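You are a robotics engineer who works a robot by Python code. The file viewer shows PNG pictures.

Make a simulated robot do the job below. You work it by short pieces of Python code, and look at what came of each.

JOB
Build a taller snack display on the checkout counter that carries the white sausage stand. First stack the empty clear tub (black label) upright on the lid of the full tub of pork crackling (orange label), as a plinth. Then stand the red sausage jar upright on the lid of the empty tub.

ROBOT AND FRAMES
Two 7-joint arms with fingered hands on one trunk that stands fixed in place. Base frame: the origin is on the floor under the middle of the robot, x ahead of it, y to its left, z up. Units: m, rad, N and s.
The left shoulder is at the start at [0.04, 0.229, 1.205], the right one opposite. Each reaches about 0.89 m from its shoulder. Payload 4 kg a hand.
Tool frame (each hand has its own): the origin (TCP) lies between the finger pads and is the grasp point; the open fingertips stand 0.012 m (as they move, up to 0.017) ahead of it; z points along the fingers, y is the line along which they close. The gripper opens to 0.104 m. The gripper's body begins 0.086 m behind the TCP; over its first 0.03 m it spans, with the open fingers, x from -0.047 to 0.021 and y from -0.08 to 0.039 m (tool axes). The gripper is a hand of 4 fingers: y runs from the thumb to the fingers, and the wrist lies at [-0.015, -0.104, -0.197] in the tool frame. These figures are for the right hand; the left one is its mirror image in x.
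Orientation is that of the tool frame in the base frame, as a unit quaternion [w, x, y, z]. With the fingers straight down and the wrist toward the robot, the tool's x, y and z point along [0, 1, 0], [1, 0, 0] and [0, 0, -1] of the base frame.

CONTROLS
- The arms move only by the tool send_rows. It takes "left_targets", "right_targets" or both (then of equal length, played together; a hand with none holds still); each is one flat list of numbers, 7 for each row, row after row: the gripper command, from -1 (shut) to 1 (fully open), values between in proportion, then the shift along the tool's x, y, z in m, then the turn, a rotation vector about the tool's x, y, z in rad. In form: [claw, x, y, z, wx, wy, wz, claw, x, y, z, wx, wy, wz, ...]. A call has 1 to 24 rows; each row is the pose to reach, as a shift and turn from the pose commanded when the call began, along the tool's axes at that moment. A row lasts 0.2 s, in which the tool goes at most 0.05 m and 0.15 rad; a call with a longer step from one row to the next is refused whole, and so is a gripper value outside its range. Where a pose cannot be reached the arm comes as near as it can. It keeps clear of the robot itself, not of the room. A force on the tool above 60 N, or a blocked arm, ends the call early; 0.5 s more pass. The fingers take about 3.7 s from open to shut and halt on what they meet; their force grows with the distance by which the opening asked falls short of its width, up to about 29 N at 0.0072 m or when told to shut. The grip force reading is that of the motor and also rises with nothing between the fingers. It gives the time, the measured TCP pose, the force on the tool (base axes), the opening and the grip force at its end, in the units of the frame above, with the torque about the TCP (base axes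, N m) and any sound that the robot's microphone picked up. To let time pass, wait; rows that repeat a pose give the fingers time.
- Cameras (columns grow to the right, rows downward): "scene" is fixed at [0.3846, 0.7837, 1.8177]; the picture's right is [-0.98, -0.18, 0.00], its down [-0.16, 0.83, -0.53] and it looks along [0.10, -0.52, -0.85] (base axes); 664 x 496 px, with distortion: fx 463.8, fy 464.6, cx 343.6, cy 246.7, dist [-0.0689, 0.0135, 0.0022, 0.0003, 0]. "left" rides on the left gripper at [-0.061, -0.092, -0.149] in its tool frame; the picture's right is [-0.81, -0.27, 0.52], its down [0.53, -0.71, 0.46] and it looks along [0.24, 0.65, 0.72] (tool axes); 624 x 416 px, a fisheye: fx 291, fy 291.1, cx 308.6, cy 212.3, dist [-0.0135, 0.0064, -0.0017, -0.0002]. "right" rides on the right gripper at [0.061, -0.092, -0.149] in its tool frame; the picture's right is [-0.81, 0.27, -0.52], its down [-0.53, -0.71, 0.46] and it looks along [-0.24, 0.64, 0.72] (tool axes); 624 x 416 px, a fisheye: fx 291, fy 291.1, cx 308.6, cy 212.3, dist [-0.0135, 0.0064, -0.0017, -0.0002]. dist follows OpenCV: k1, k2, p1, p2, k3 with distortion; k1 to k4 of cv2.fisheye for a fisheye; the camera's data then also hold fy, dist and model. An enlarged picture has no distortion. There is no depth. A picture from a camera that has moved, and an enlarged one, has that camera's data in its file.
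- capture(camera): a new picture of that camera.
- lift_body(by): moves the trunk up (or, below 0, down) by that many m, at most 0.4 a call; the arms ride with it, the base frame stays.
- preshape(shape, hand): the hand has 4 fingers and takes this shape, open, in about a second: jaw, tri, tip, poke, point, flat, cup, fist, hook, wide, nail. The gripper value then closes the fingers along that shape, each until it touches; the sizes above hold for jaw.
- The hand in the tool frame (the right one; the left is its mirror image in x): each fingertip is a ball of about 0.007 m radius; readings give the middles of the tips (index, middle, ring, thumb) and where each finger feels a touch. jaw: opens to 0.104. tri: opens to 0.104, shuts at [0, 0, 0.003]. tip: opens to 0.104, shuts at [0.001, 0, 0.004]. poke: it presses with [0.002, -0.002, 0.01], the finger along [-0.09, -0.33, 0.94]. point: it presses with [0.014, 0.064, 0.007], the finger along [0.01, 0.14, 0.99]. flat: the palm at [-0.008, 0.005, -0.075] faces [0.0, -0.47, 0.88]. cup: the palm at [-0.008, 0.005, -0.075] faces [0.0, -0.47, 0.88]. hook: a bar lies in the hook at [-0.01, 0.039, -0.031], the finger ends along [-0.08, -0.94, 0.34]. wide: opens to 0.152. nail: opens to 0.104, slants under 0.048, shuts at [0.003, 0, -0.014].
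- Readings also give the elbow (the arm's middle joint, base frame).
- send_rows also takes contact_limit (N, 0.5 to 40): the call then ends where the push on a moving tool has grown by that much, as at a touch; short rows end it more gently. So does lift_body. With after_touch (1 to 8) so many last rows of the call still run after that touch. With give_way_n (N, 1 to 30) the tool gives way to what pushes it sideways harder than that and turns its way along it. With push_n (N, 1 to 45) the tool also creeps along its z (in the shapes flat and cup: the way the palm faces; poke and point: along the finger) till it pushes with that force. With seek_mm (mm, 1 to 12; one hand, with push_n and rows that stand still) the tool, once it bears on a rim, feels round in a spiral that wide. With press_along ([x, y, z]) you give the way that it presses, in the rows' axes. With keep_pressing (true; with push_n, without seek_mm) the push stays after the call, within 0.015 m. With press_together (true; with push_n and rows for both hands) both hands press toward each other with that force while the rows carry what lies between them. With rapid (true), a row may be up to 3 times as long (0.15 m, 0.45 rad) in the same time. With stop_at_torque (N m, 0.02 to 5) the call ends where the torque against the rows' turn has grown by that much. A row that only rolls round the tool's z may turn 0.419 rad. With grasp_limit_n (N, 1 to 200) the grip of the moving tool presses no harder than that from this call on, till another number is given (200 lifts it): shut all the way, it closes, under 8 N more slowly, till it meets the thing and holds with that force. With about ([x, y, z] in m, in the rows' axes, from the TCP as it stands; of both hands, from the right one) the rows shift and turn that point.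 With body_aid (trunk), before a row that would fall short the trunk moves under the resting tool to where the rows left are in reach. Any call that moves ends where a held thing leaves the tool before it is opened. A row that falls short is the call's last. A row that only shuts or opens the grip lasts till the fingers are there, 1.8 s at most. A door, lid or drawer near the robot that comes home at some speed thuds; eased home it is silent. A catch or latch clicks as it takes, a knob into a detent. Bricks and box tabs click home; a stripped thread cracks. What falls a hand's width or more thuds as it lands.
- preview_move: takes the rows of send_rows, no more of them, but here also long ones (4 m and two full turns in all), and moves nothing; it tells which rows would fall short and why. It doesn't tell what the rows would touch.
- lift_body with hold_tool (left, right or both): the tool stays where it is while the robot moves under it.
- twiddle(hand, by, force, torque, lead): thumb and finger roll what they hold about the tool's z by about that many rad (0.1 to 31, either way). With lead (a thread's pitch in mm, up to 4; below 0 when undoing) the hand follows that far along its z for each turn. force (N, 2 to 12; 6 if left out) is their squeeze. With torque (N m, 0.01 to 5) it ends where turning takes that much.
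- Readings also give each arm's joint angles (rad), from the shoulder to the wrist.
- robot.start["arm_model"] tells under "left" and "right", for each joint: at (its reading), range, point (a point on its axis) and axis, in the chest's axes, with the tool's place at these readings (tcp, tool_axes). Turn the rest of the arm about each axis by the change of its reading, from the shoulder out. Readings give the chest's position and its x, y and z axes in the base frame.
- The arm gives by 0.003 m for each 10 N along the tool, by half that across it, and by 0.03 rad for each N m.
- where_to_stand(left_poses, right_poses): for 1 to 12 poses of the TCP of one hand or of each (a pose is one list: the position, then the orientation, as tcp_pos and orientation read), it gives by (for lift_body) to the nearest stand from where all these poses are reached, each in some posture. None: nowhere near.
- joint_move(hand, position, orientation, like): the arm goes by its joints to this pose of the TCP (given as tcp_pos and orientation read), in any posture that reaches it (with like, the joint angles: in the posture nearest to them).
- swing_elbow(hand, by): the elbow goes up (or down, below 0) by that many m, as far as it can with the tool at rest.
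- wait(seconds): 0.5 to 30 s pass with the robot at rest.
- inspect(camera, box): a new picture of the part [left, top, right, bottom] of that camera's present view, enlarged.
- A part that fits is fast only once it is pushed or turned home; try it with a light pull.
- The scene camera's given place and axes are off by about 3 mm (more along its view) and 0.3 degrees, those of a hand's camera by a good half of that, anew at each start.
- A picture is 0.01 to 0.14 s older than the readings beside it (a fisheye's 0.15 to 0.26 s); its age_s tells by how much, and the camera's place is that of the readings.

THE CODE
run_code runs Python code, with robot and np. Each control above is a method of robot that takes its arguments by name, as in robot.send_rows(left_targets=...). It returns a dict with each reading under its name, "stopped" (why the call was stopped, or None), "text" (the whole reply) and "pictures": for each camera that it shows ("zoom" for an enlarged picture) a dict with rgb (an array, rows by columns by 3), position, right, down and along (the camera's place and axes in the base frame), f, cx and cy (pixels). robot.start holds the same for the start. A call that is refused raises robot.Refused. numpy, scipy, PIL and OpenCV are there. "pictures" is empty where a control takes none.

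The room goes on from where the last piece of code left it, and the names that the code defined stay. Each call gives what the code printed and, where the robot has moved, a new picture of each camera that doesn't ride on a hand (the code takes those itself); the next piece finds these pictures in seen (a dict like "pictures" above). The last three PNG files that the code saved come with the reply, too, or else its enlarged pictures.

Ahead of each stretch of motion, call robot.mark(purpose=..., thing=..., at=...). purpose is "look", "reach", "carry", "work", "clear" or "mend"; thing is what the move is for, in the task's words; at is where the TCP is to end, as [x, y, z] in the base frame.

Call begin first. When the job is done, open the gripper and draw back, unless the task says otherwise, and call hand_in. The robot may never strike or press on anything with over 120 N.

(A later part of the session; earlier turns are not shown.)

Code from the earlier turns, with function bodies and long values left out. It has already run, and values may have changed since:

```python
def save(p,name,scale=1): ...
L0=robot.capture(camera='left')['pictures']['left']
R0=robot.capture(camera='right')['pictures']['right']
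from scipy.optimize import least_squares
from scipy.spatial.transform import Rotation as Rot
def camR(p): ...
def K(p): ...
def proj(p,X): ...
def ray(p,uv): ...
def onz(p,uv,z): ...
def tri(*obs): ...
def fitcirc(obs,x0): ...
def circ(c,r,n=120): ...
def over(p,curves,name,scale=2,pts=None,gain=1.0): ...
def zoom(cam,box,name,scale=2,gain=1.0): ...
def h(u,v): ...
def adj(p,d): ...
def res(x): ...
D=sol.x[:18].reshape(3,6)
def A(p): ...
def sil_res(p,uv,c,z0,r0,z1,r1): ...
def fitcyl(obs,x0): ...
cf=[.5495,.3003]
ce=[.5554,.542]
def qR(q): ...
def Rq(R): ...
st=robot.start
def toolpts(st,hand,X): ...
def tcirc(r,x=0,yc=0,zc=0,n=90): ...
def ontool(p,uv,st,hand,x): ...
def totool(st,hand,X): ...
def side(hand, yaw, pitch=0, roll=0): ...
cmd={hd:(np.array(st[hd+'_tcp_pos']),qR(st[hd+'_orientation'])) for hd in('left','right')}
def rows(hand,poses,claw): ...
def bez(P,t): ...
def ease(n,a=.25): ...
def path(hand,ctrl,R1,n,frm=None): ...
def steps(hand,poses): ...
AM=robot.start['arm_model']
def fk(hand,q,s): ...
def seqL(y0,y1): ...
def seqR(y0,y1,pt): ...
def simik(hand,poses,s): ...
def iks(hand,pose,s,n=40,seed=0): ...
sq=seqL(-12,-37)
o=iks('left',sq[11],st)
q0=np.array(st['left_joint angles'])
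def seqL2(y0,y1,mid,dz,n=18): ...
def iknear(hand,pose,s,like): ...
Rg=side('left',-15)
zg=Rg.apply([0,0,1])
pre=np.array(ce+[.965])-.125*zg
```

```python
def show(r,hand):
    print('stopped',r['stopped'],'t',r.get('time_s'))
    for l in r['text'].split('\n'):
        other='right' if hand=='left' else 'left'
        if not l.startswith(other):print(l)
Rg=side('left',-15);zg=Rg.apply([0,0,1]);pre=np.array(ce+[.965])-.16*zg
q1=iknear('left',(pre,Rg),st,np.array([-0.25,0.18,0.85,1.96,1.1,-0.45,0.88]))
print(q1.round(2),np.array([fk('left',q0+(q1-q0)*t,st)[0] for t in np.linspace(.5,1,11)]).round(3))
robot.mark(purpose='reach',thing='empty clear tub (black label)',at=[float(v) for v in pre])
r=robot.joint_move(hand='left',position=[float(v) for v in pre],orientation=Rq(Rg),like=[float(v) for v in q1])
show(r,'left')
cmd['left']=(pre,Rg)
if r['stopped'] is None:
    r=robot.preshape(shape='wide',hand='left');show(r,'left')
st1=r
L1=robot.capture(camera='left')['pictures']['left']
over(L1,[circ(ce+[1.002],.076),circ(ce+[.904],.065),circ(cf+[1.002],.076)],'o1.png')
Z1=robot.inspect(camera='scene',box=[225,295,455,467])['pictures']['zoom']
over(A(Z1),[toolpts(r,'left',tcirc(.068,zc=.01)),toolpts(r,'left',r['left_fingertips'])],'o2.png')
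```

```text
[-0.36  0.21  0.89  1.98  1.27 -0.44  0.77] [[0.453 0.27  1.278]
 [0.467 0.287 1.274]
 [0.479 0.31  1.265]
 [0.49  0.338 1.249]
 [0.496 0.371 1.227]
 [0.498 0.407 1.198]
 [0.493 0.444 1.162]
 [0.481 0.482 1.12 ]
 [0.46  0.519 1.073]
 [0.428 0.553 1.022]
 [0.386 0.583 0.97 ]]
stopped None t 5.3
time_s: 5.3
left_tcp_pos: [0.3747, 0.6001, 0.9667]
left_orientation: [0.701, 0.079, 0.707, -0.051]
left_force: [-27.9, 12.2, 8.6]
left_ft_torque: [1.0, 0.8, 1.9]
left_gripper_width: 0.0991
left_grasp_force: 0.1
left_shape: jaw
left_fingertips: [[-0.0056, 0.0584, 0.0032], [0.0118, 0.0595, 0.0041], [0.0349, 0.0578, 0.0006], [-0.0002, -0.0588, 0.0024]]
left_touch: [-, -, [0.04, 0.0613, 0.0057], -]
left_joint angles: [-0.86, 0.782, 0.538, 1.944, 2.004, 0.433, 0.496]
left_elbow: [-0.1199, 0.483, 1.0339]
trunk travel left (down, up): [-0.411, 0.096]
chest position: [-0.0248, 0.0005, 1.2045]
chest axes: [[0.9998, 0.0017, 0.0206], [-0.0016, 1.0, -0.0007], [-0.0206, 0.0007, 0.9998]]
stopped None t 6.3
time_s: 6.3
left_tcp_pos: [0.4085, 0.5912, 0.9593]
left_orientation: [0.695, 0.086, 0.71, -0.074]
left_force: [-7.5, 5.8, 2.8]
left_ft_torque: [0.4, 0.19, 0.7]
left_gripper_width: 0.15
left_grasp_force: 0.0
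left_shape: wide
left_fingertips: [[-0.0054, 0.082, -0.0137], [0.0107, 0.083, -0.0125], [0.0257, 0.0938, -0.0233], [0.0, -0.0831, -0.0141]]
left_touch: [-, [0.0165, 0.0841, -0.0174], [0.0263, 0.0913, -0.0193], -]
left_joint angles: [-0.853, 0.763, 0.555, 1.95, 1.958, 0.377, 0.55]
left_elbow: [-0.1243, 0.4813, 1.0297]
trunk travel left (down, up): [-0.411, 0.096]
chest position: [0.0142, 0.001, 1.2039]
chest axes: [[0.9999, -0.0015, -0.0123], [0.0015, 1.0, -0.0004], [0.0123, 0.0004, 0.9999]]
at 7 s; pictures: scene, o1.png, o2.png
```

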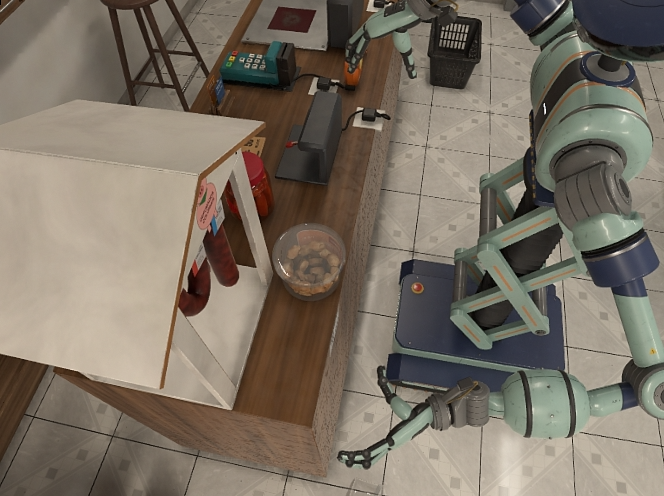

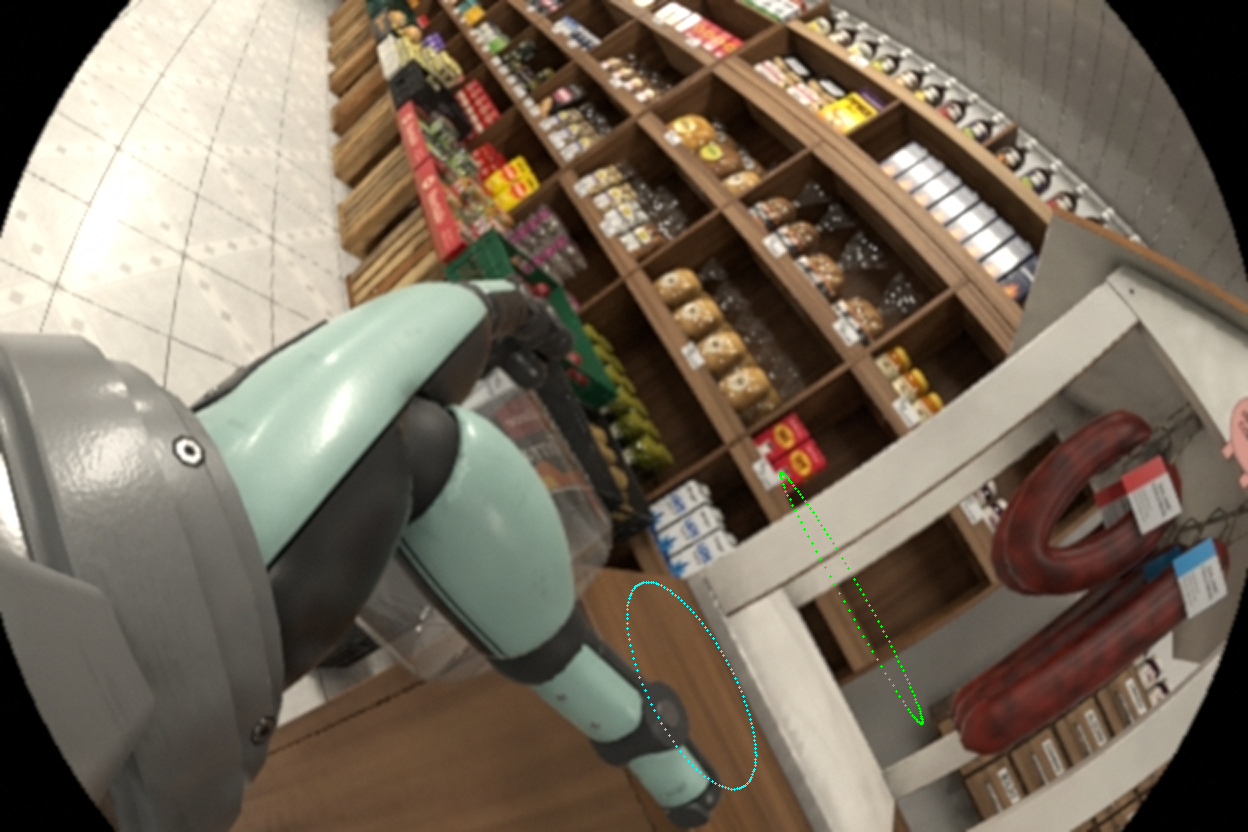

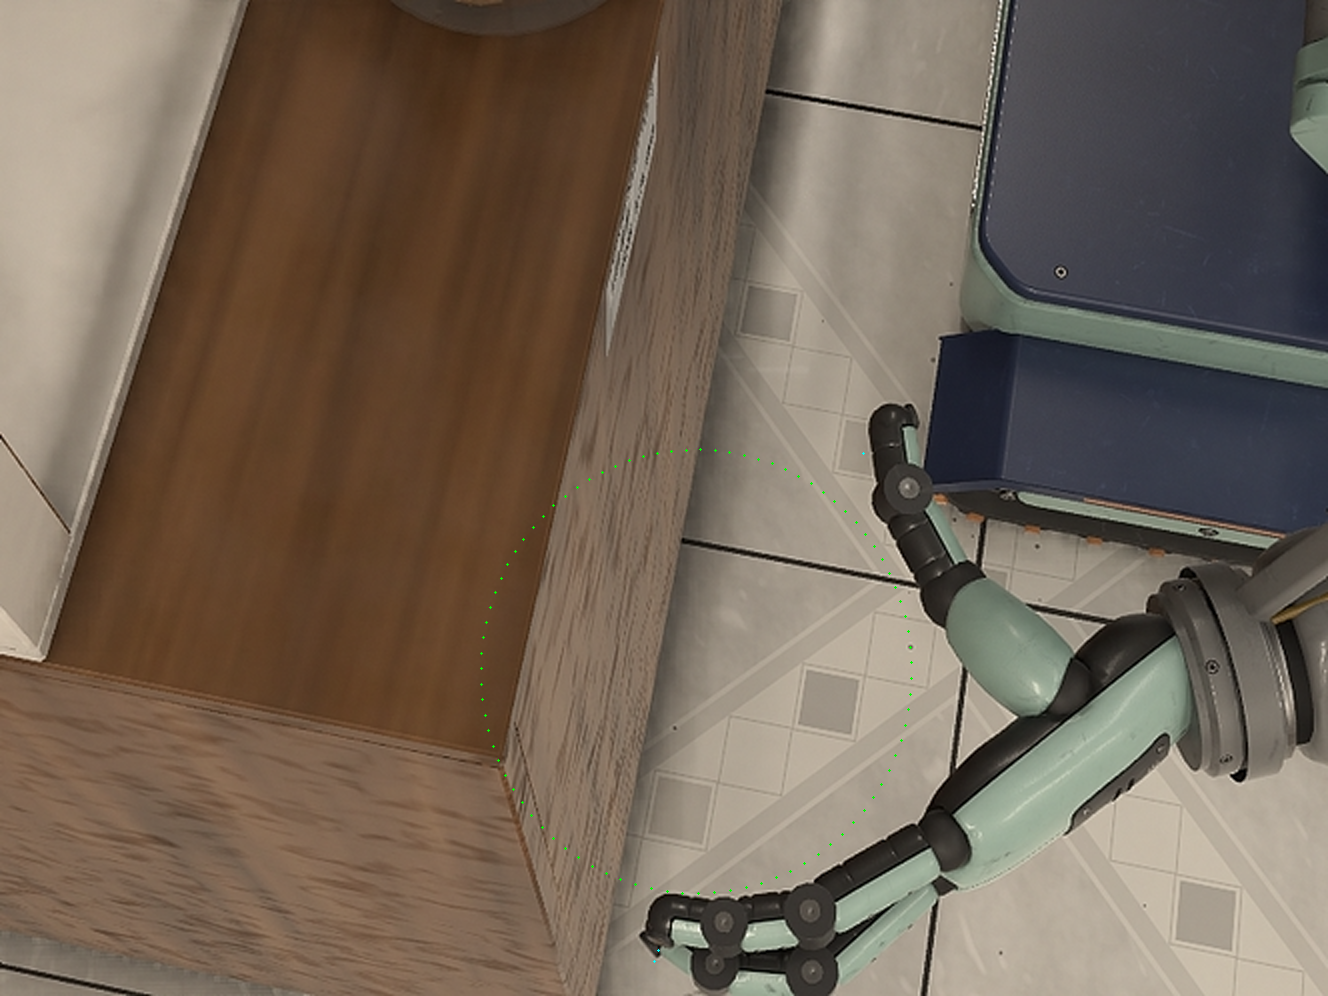

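```python
r=robot.wait(seconds=1.0);print(r['text']);st1=r
S1=robot.capture(camera='scene')['pictures']['scene']
L1=robot.capture(camera='left')['pictures']['left']
R1=robot.capture(camera='right')['pictures']['right']
over(L1,[],'o1.png');over(R1,[],'o2.png')
Z1=zoom('scene',[300,400,428,496],'o3.png')
print(onz(S1,[(365,485)],0.05))
```

```text
time_s: 10.8
left_tcp_pos: [0.4023, 0.5839, 0.9646]
left_orientation: [0.7, 0.093, 0.702, -0.09]
left_force: [0.5, -0.2, -1.1]
left_mean force: [0.13, 0.0, 0.04]
left_ft_torque: [-0.01, 0.0, 0.0]
left_gripper_width: 0.1517
left_grasp_force: 0.0
left_shape: wide
left_fingertips: [[-0.0054, 0.082, -0.0137], [0.0115, 0.0838, -0.0136], [0.0271, 0.0834, -0.0164], [-0.0001, -0.0837, -0.015]]
left_joint angles: [-0.853, 0.719, 0.59, 1.969, 1.878, 0.307, 0.625]
left_elbow: [-0.1305, 0.4699, 1.0212]
right_tcp_pos: [0.4531, 0.0258, 1.2554]
right_orientation: [0.001, 0.707, 0.707, 0.0]
right_force: [-0.7, 0.1, 0.3]
right_mean force: [0.29, -0.12, -0.27]
right_ft_torque: [0.02, 0.01, -0.01]
right_gripper_width: 0.1039
right_grasp_force: 0.0
right_shape: jaw
right_fingertips: [[0.0066, 0.0581, 0.0037], [-0.0108, 0.0592, 0.0041], [-0.0281, 0.0592, -0.0001], [-0.0002, -0.059, 0.0023]]
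right_joint angles: [2.175, 0.295, -1.438, 1.822, -1.593, 1.698, -1.621]
right_elbow: [0.3152, -0.2996, 1.4006]
trunk travel left (down, up): [-0.411, 0.096]
chest position: [0.0162, 0.0003, 1.2039]
chest axes: [[0.9999, -0.0001, -0.0132], [0.0001, 1.0, 0.0], [0.0132, 0.0, 0.9999]]
[[0.3390421  0.62680364 0.05      ]]
at 11 s; pictures: scene, o1.png, o2.png, o3.png
```

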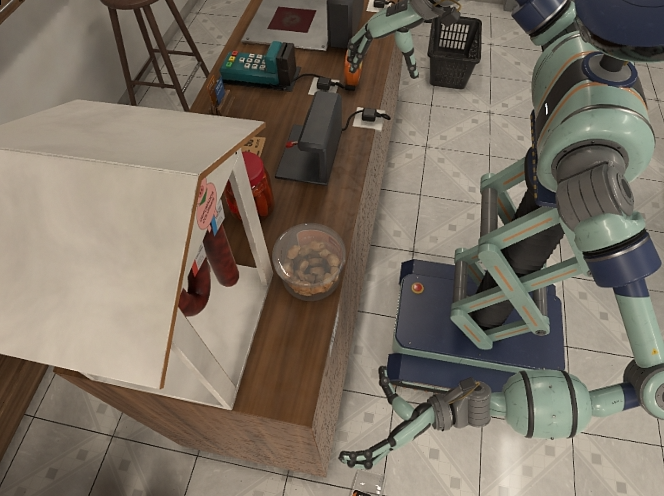

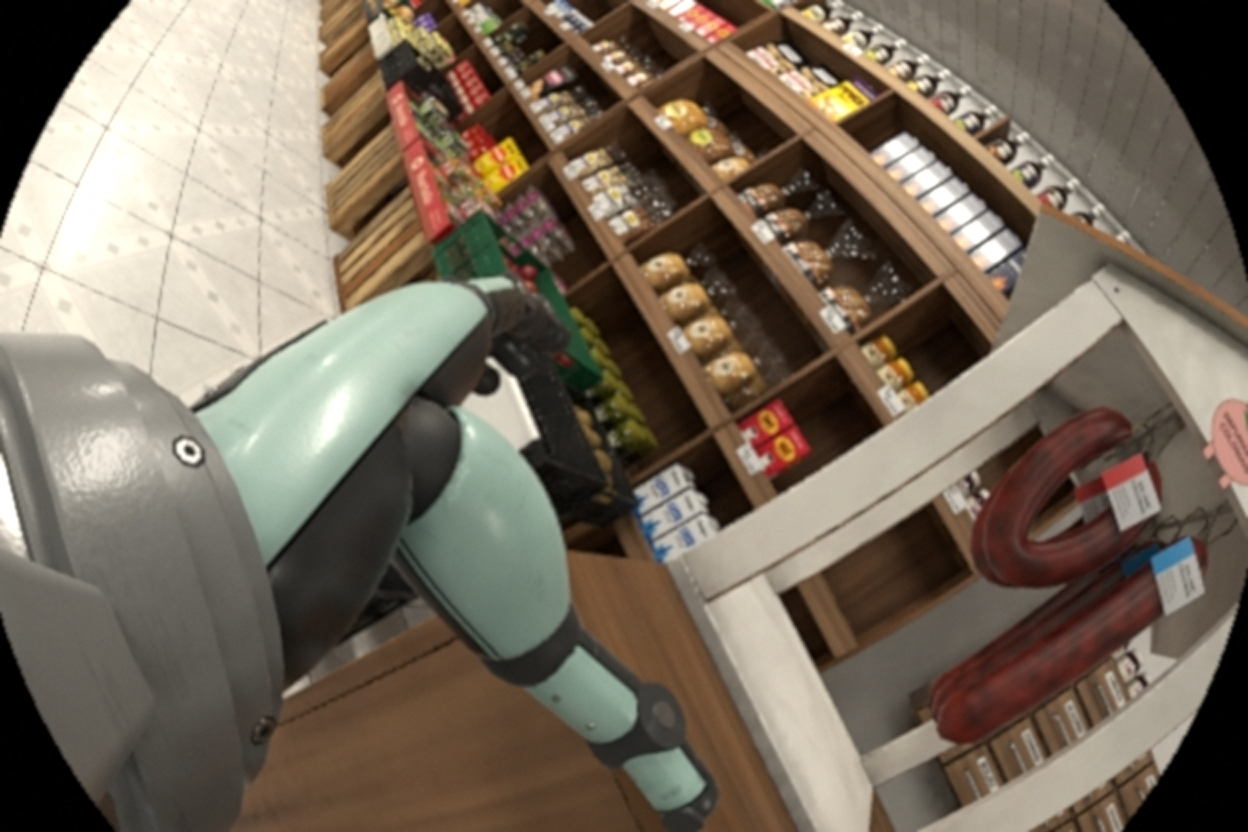

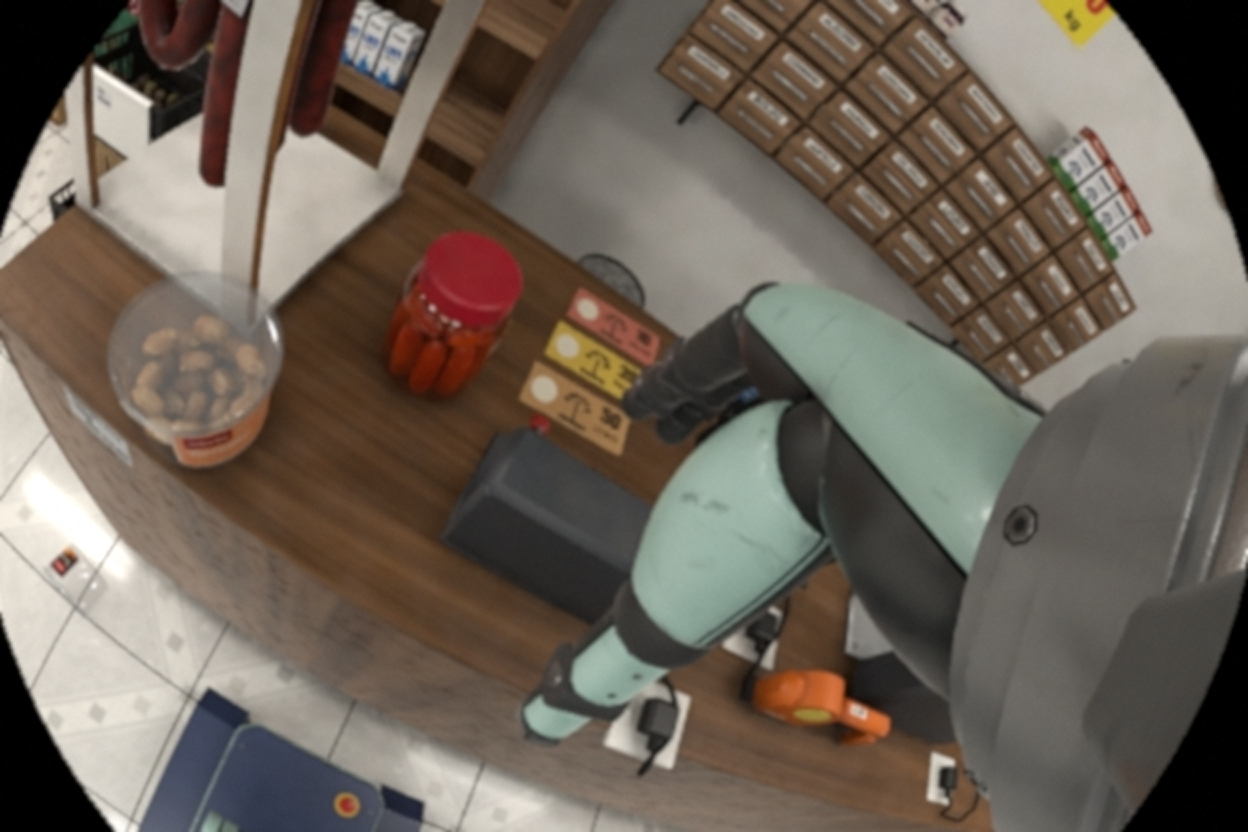

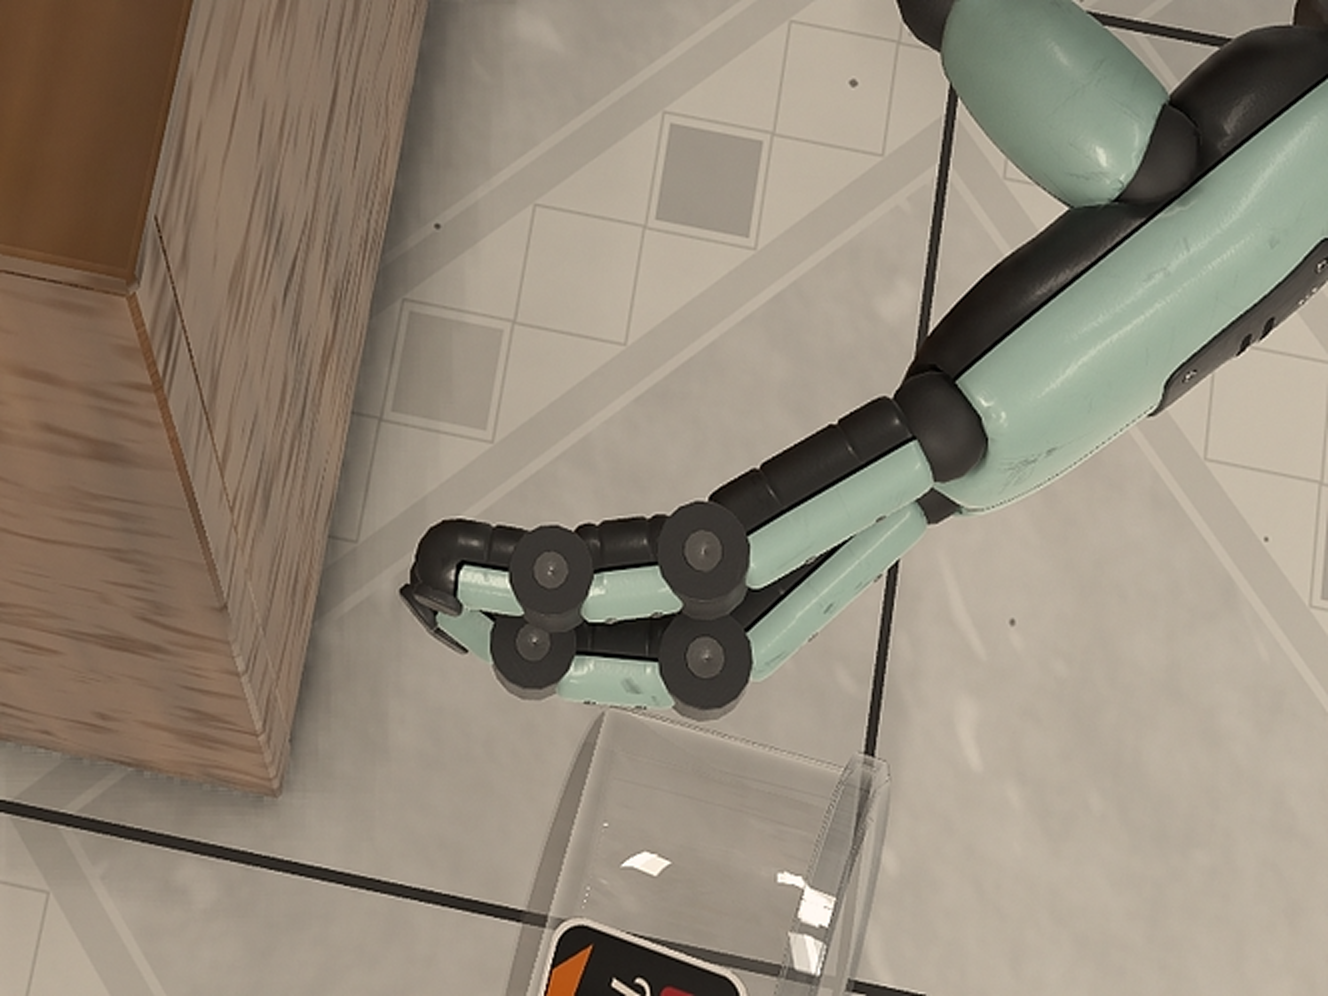

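```python
ZS_t=zoom('scene',[325,436,405,496],'o1.png')
ZR_t=zoom('right',[15,262,65,312],'o2.png')
Z_=zoom('right',[28,274,52,298],'o3.png')
for p in(ZS_t,ZR_t,Z_):print({k:v for k,v in p.items() if k!='rgb'})
```

```text
{'position': array([0.3846, 0.7837, 1.8177]), 'right': array([-0.9829, -0.1839,  0.    ]), 'down': array([-0.1556,  0.8317, -0.5329]), 'along': array([ 0.098 , -0.5239, -0.8461]), 'f': 3695.0, 'cx': 158.5, 'cy': -1518.4, 'age_s': 0.019}
{'position': array([0.3599, 0.0883, 1.4065]), 'right': array([ 0.2756, -0.8083,  0.5202]), 'down': array([-0.7116, -0.5354, -0.455 ]), 'along': array([ 0.6463, -0.2448, -0.7228]), 'f': 1011.7, 'cx': 1777.0, 'cy': -107.5, 'age_s': 0.256}
{'position': array([0.3599, 0.0883, 1.4065]), 'right': array([ 0.2756, -0.8083,  0.5202]), 'down': array([-0.7116, -0.5354, -0.455 ]), 'along': array([ 0.6463, -0.2448, -0.7228]), 'f': 2170.9, 'cx': 3362.4, 'cy': -530.8, 'age_s': 0.256}
at 11 s; pictures: o1.png, o2.png, o3.png
```

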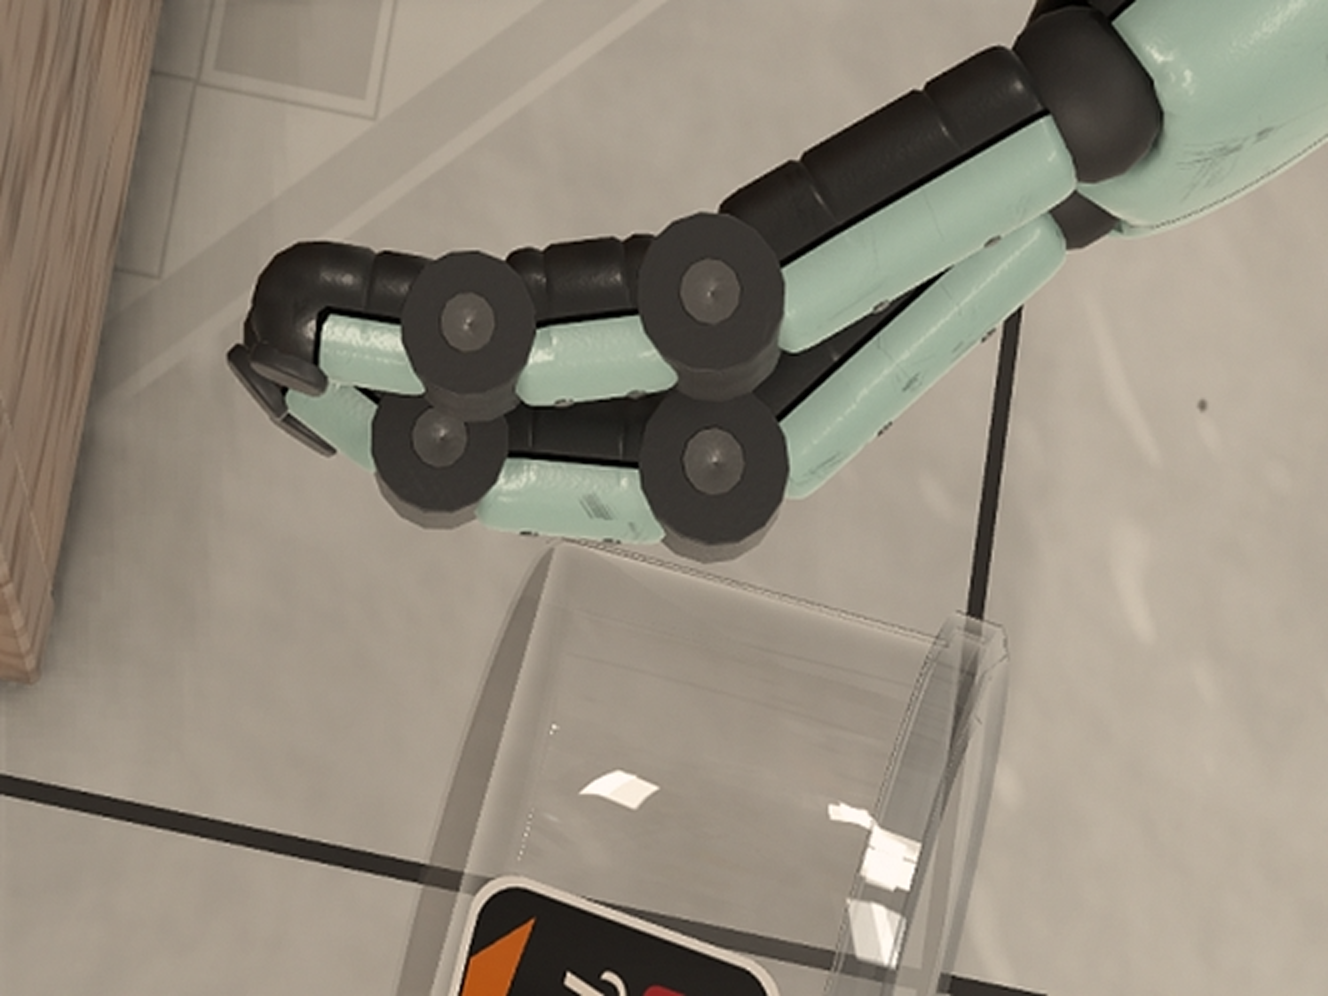

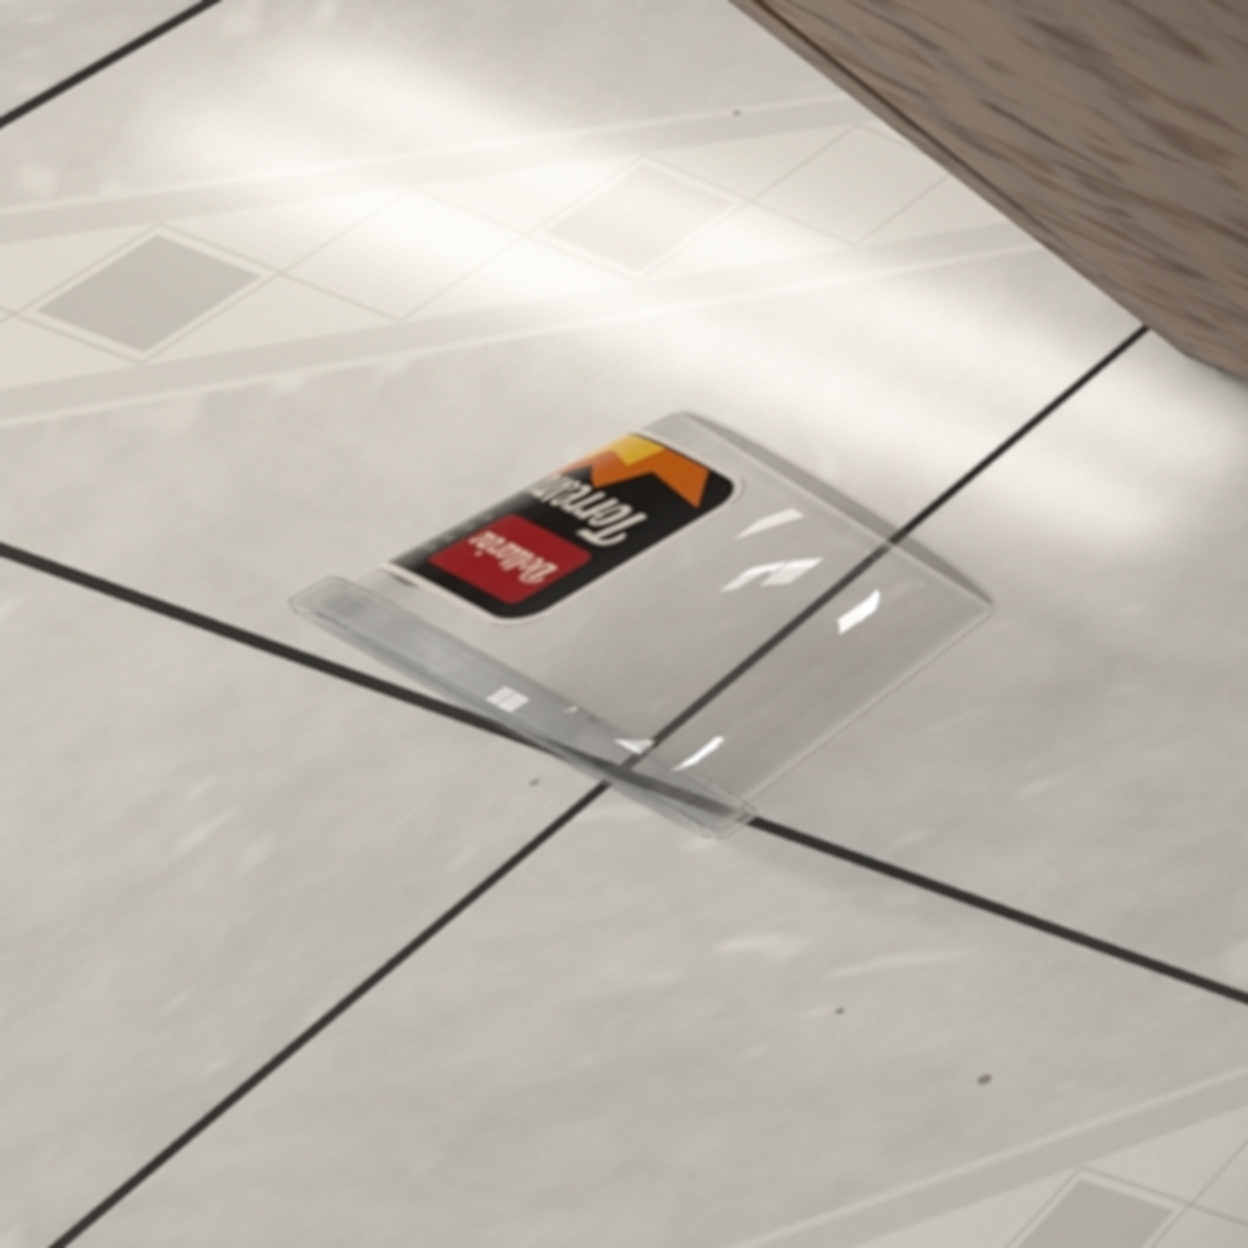

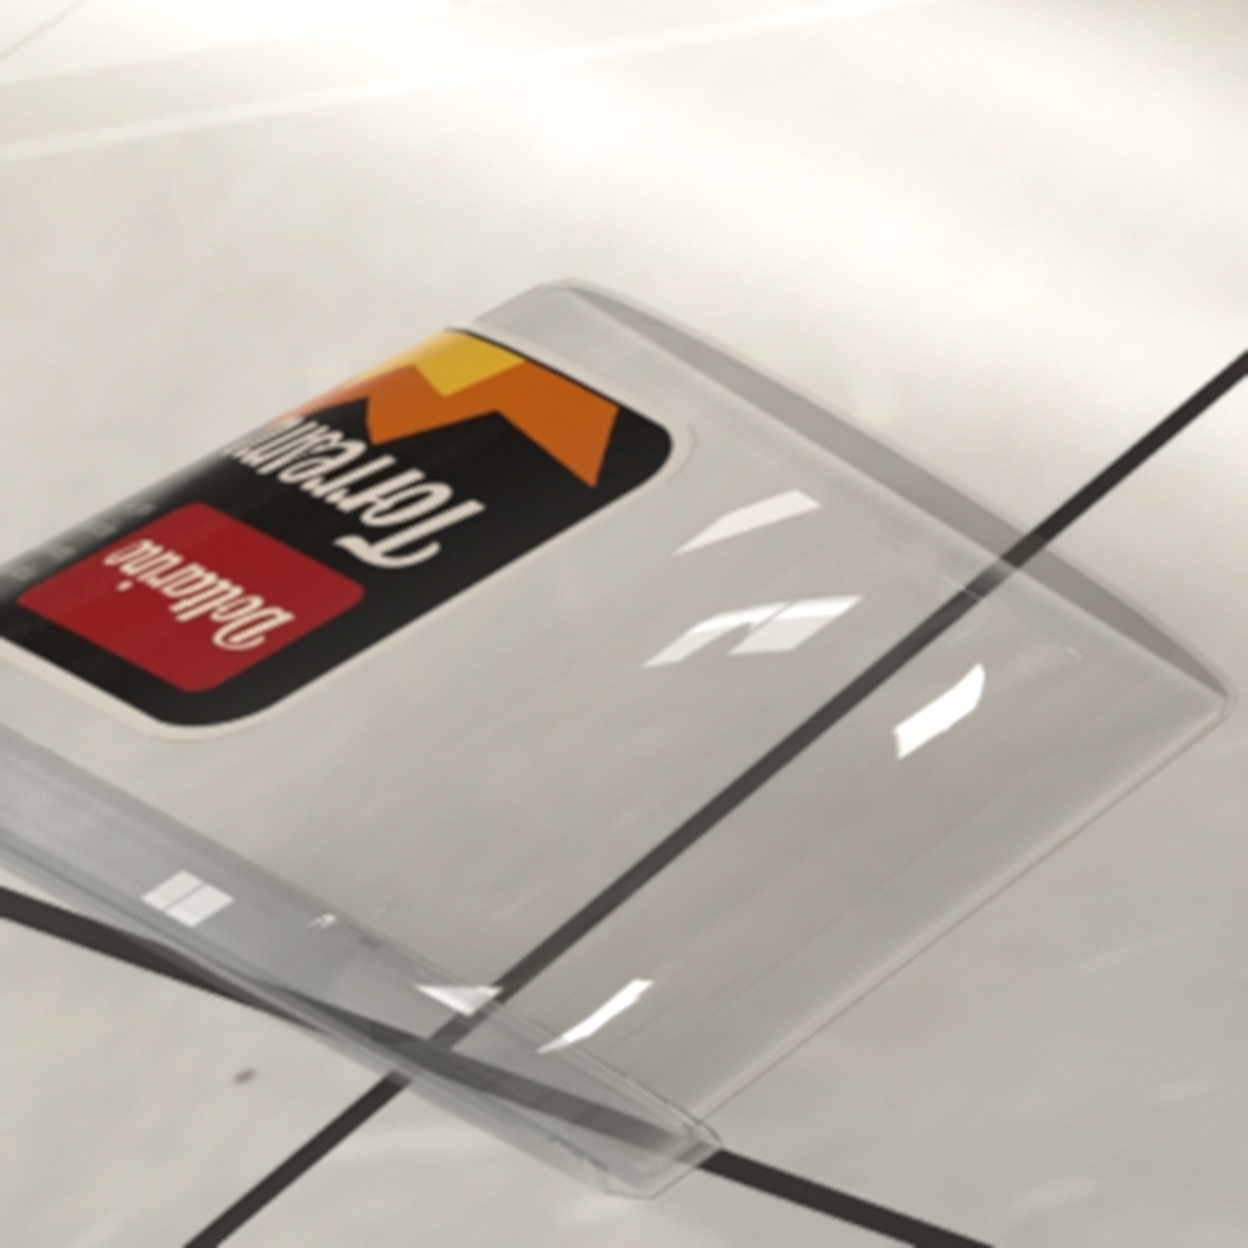

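```python
As=lambda p:adj(p,D[0])
def Ah(p,hand):
    # carry the mount correction along with the hand camera
    P0={'left':L0,'right':R0}[hand];d=D[1 if hand=='left' else 2];M=camR(p).T@camR(P0)
    return adj(p,np.r_[M@d[:3],M@d[3:]])
def ring(c,ax,r,n=120):
    ax=np.array(ax,float);ax/=np.linalg.norm(ax);u=np.cross(ax,[0.1,0.2,1]if abs(ax[2])<.9 else[1,0,0]);u/=np.linalg.norm(u);v=np.cross(ax,u)
    a=np.linspace(0,2*np.pi,n);return np.array(c)+r*(np.outer(np.cos(a),u)+np.outer(np.sin(a),v))
def tubrings(b,ax,H=.1,rb=.065,rl=.0755):
    b=np.array(b);ax=np.array(ax)
    return [ring(b,ax,rb-.001),ring(b+ax*(H-.01),ax,rl),ring(b+ax*H,ax,rl-.001)]
def hull_res(p,uv,rings):
    pts=proj(p,np.vstack(rings)).astype(np.float64)
    from scipy.spatial import ConvexHull
    E=ConvexHull(pts).equations
    return (np.array(uv)@E[:,:2].T+E[:,2]).max(1)
obs=[(As(ZS_t),[h(556,545),h(490,650),h(435,830),h(394,990),h(958,611),h(1003,626),h(1004,700),h(985,830),h(948,990)]),
(Ah(ZR_t,'right'),[h(289,601),h(324,576),h(682,411),h(780,453),h(880,515),h(960,570),h(995,605),h(755,811),h(724,837),h(640,803),h(540,748),h(400,672)])]
def lying(x):
    t=np.arctan((.0755-.064)/(x[3]-.01));ax=np.array([-np.cos(x[2])*np.cos(t),-np.sin(x[2])*np.cos(t),np.sin(t)])
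    return np.array([x[0],x[1],.064*np.cos(t)]),ax
def f(x):
    b,ax=lying(x);return np.concatenate([hull_res(p,uv,tubrings(b,ax,x[3])) for p,uv in obs])
r=least_squares(f,[.39,.65,0.05,.1],x_scale=[.01,.01,.1,.01],diff_step=1e-4);print(r.x,r.fun.round(1))
tb,tax=lying(r.x);tH=r.x[3];tc=tb+tax*tH/2;print(tb,tax,tc)
over(As(ZS_t),tubrings(tb,tax,tH),'o1.png');over(Ah(ZR_t,'right'),tubrings(tb,tax,tH),'o2.png')
sh=np.array([.04,.229,.793]);print(np.linalg.norm(tc-sh))
def floorpose(ang,back):
    y=-tax;dn=np.array([0,0,-1.]);dn-=y*(dn@y);dn/=np.linalg.norm(dn)
    z=Rot.from_rotvec(y*np.radians(ang)).apply(dn);x=np.cross(y,z)
    return tc-back*z,Rot.from_matrix(np.array([x,y,z]).T)
for ang in(20,30,40):
    for back in(0,.01,.02,.03,.04,.05,.06):
        p,R=floorpose(ang,back)
        w=p+R.apply([.015,-.104,-.197])
        print(ang,back,p.round(3),R.apply([0,0,1]).round(2),np.linalg.norm(w-sh).round(3),robot.where_to_stand(left_poses=[[float(v) for v in p]+Rq(R)])['text'])
```

```text
[ 0.37846427  0.639406   -0.11355796  0.09665763] [-2.7  1.8  1.6  3.6 -2.1  0.  -0.9 -0.3 -2.5 -0.1  0.5 -2.3 -1.9 -3.1
 -2.8  2.6  2.3  5.   2.4  0.9  0.8]
[0.37846427 0.639406   0.06344379] [-0.98492436  0.11232926  0.13155282] [0.33086405 0.64483474 0.06980158]
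0.8834796983819491
20 0 [0.331 0.645 0.07 ] [-0.08  0.35 -0.93] 0.673 by: None
20 0.01 [0.332 0.641 0.079] [-0.08  0.35 -0.93] 0.664 by: None
20 0.02 [0.333 0.638 0.088] [-0.08  0.35 -0.93] 0.655 by: None
20 0.03 [0.333 0.634 0.098] [-0.08  0.35 -0.93] 0.646 by: None
20 0.04 [0.334 0.631 0.107] [-0.08  0.35 -0.93] 0.637 by: None
20 0.05 [0.335 0.627 0.116] [-0.08  0.35 -0.93] 0.629 by: None
20 0.06 [0.336 0.624 0.126] [-0.08  0.35 -0.93] 0.62 by: -0.4
30 0 [0.331 0.645 0.07 ] [-0.06  0.51 -0.86] 0.664 by: None
30 0.01 [0.331 0.64  0.078] [-0.06  0.51 -0.86] 0.654 by: None
30 0.02 [0.332 0.635 0.087] [-0.06  0.51 -0.86] 0.645 by: None
30 0.03 [0.333 0.63  0.096] [-0.06  0.51 -0.86] 0.636 by: None
30 0.04 [0.333 0.624 0.104] [-0.06  0.51 -0.86] 0.626 by: None
30 0.05 [0.334 0.619 0.113] [-0.06  0.51 -0.86] 0.617 by: -0.4
30 0.06 [0.334 0.614 0.121] [-0.06  0.51 -0.86] 0.608 by: -0.4
40 0 [0.331 0.645 0.07 ] [-0.03  0.65 -0.76] 0.662 by: None
40 0.01 [0.331 0.638 0.077] [-0.03  0.65 -0.76] 0.653 by: None
40 0.02 [0.331 0.632 0.085] [-0.03  0.65 -0.76] 0.643 by: None
40 0.03 [0.332 0.625 0.093] [-0.03  0.65 -0.76] 0.634 by: None
40 0.04 [0.332 0.619 0.1  ] [-0.03  0.65 -0.76] 0.625 by: None
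40 0.05 [0.332 0.612 0.108] [-0.03  0.65 -0.76] 0.616 by: -0.4
40 0.06 [0.333 0.606 0.115] [-0.03  0.65 -0.76] 0.607 by: -0.4
at 11 s; pictures: scene, o1.png, o2.png
```

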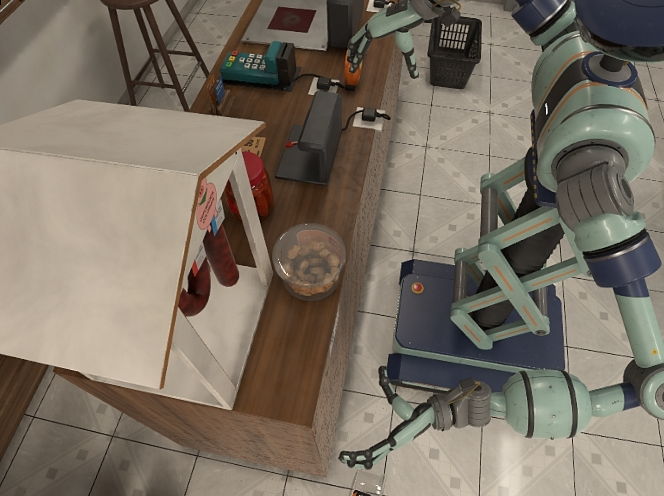

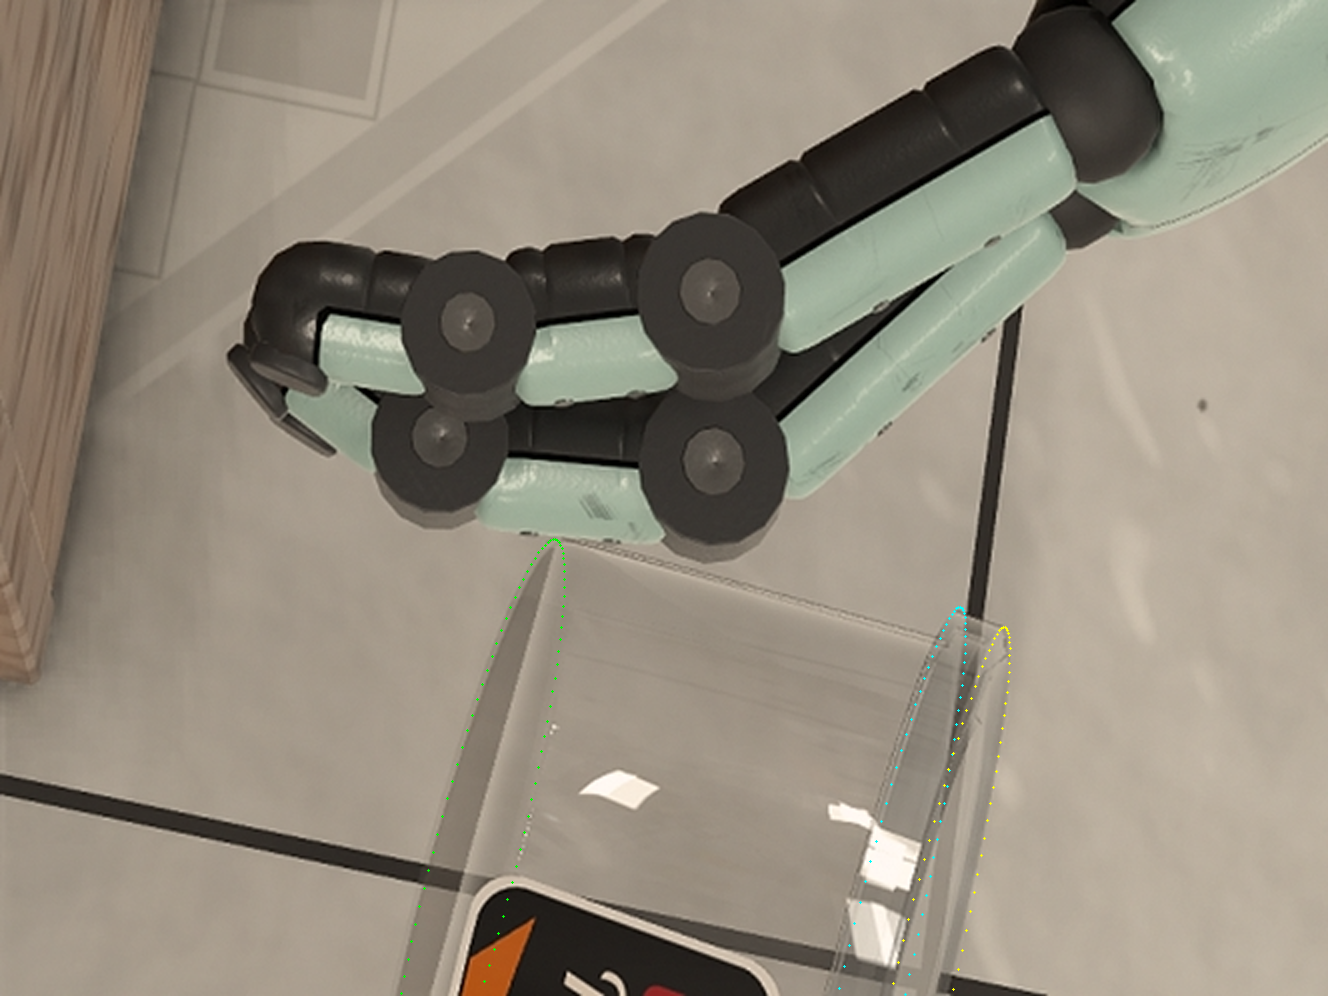

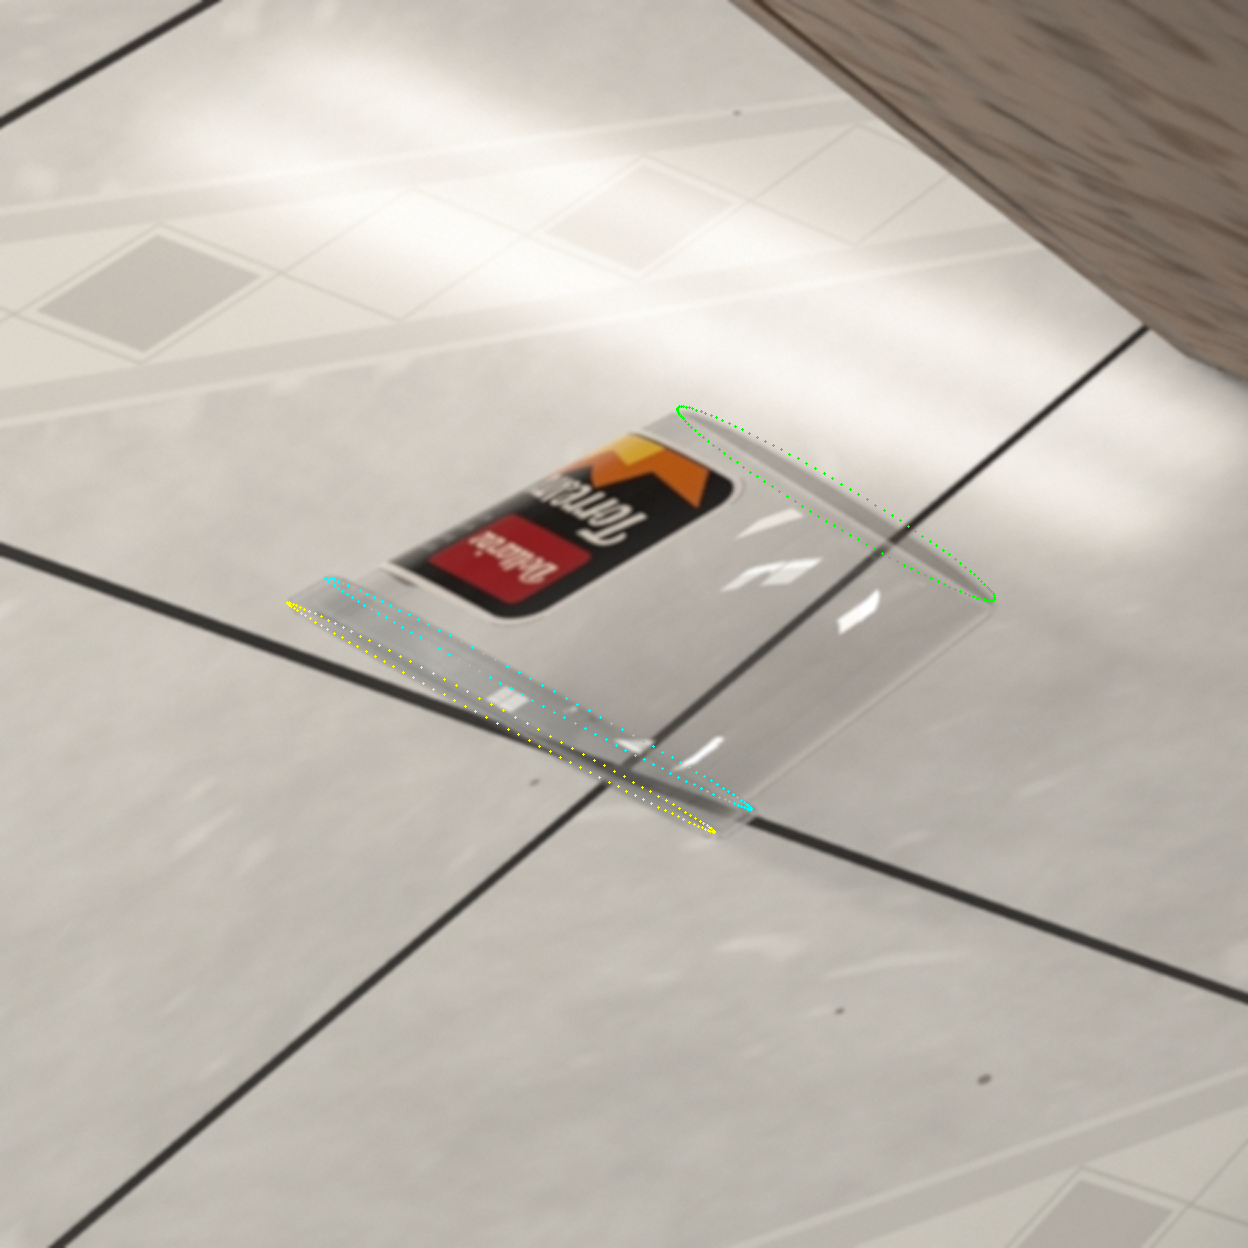

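```python
for n,a,x in(('iMCP',(1090,105),-.012),('iPIP',(711,291),-.0158),('iDIP',(468,322),-.014),('mPIP',(714,460),.003),('mDIP',(440,438),.004)):
    print(n,ontool(As(ZS_t),h(*a),st1,'left',x))
cmd['right']=(np.array(st['right_tcp_pos']),qR(st['right_orientation']))
off=np.array([.0054,0,.411])
for ang in(30,38,45):
  for back in(.02,.03,.04,.05):
    p,R=floorpose(ang,.17);pg,_=floorpose(ang,back)
    pp=path('left',[[.36,.57,.85],p+off],R,20)
    print(ang,back,steps('left',pp),robot.preview_move(left_targets=rows('left',pp+[((p+pg)/2+off,R),(pg+off,R)],1))['text'].split('\n')[0][:250])
simik('left',pp[1::2]+[(pg+off,R)],st1)
pr=path('right',[[.34,-.04,1.27]],cmd['right'][1],20)
print(robot.preview_move(right_targets=rows('right',pr,1))['text']);simik('right',pr[4::5],st1)
Z1=robot.inspect(camera='scene',box=[325,355,485,475])['pictures']['zoom']
g=[[0,y,z] for y in np.arange(-.1,.101,.01) for z in np.arange(-.1,.001,.01)]
over(As(Z1),[toolpts(st1,'left',g),toolpts(st1,'left',st1['left_fingertips'])],'o2.png')
```

```text
iMCP [-0.012   0.0266 -0.082 ]
iPIP [-0.0158  0.0612 -0.0531]
iDIP [-0.014   0.0747 -0.0314]
mPIP [ 0.003   0.0733 -0.0597]
mDIP [ 0.004   0.0837 -0.0326]
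30 0.02 (np.float64(0.022422475294541857), 0.1591595337665362) every row is in reach
30 0.03 (np.float64(0.022422475294541857), 0.1591595337665362) every row is in reach
30 0.04 (np.float64(0.022422475294541857), 0.1591595337665362) every row is in reach
30 0.05 (np.float64(0.022422475294541857), 0.1591595337665362) every row is in reach
38 0.02 (np.float64(0.02342080040025973), 0.16574438342028458) every row is in reach
38 0.03 (np.float64(0.02342080040025973), 0.16574438342028458) every row is in reach
38 0.04 (np.float64(0.02342080040025973), 0.16574438342028458) every row is in reach
38 0.05 (np.float64(0.02342080040025973), 0.16574438342028458) every row is in reach
45 0.02 (np.float64(0.024465952063953262), 0.17158123116236101) every row is in reach
45 0.03 (np.float64(0.024465952063953262), 0.17158123116236101) every row is in reach
45 0.04 (np.float64(0.024465952063953262), 0.17158123116236101) every row is in reach
45 0.05 (np.float64(0.024465952063953262), 0.17158123116236101) every row is in reach
[-0.89  0.73  0.6   1.96  1.84  0.28  0.6 ] el [-0.13  0.47  1.03] wr [0.16 0.54 0.95]
[-0.96  0.77  0.59  1.92  1.64  0.26  0.65] el [-0.14  0.48  1.05] wr [0.15 0.55 0.94]
[-1.02  0.83  0.57  1.88  1.53  0.22  0.5 ] el [-0.13  0.49  1.07] wr [0.15 0.56 0.93]
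[-1.12  0.97  0.49  1.86  1.76  0.29  0.07] el [-0.11  0.52  1.1 ] wr [0.15 0.55 0.92]
[-1.15  1.12  0.38  1.86  2.08  0.39 -0.46] el [-0.08  0.54  1.12] wr [0.16 0.54 0.91]
[-1.05  1.35  0.07  1.85  2.32  0.61 -0.81] el [-0.01  0.57  1.14] wr [0.18 0.51 0.89]
[-0.62  1.26 -0.31  1.82  2.6   0.67 -1.46] el [-0.    0.55  1.09] wr [0.2  0.48 0.86]
[-0.36  1.11 -0.54  1.73  2.72  0.8  -1.95] el [0.01 0.53 1.04] wr [0.21 0.44 0.82]
[-0.23  1.01 -0.65  1.64  2.72  0.89 -2.2 ] el [0.02 0.51 1.  ] wr [0.22 0.42 0.78]
[-0.19  0.96 -0.69  1.59  2.7   0.92 -2.28] el [0.02 0.5  0.99] wr [0.23 0.4  0.77]
[-0.05  0.79 -0.7   0.98  2.4   0.52 -2.02] el [0.05 0.46 0.95] wr [0.23 0.49 0.68]
every row is in reach
right fingertips at the last pose, as now bent (base frame): [[0.395, -0.035, 1.267], [0.396, -0.052, 1.266], [0.396, -0.069, 1.27], [0.278, -0.041, 1.267]]
[ 2.19  0.33 -1.41  1.87 -1.55  1.72 -1.6 ] el [ 0.31 -0.31  1.4 ] wr [ 0.31 -0.    1.46]
[ 2.23  0.39 -1.37  1.99 -1.47  1.75 -1.53] el [ 0.3  -0.33  1.41] wr [ 0.28 -0.02  1.47]
[ 2.27  0.45 -1.32  2.1  -1.39  1.78 -1.47] el [ 0.28 -0.35  1.42] wr [ 0.24 -0.04  1.47]
[ 2.29  0.48 -1.29  2.15 -1.34  1.8  -1.43] el [ 0.27 -0.36  1.42] wr [ 0.22 -0.05  1.47]
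at 11 s; pictures: scene, o2.png
```

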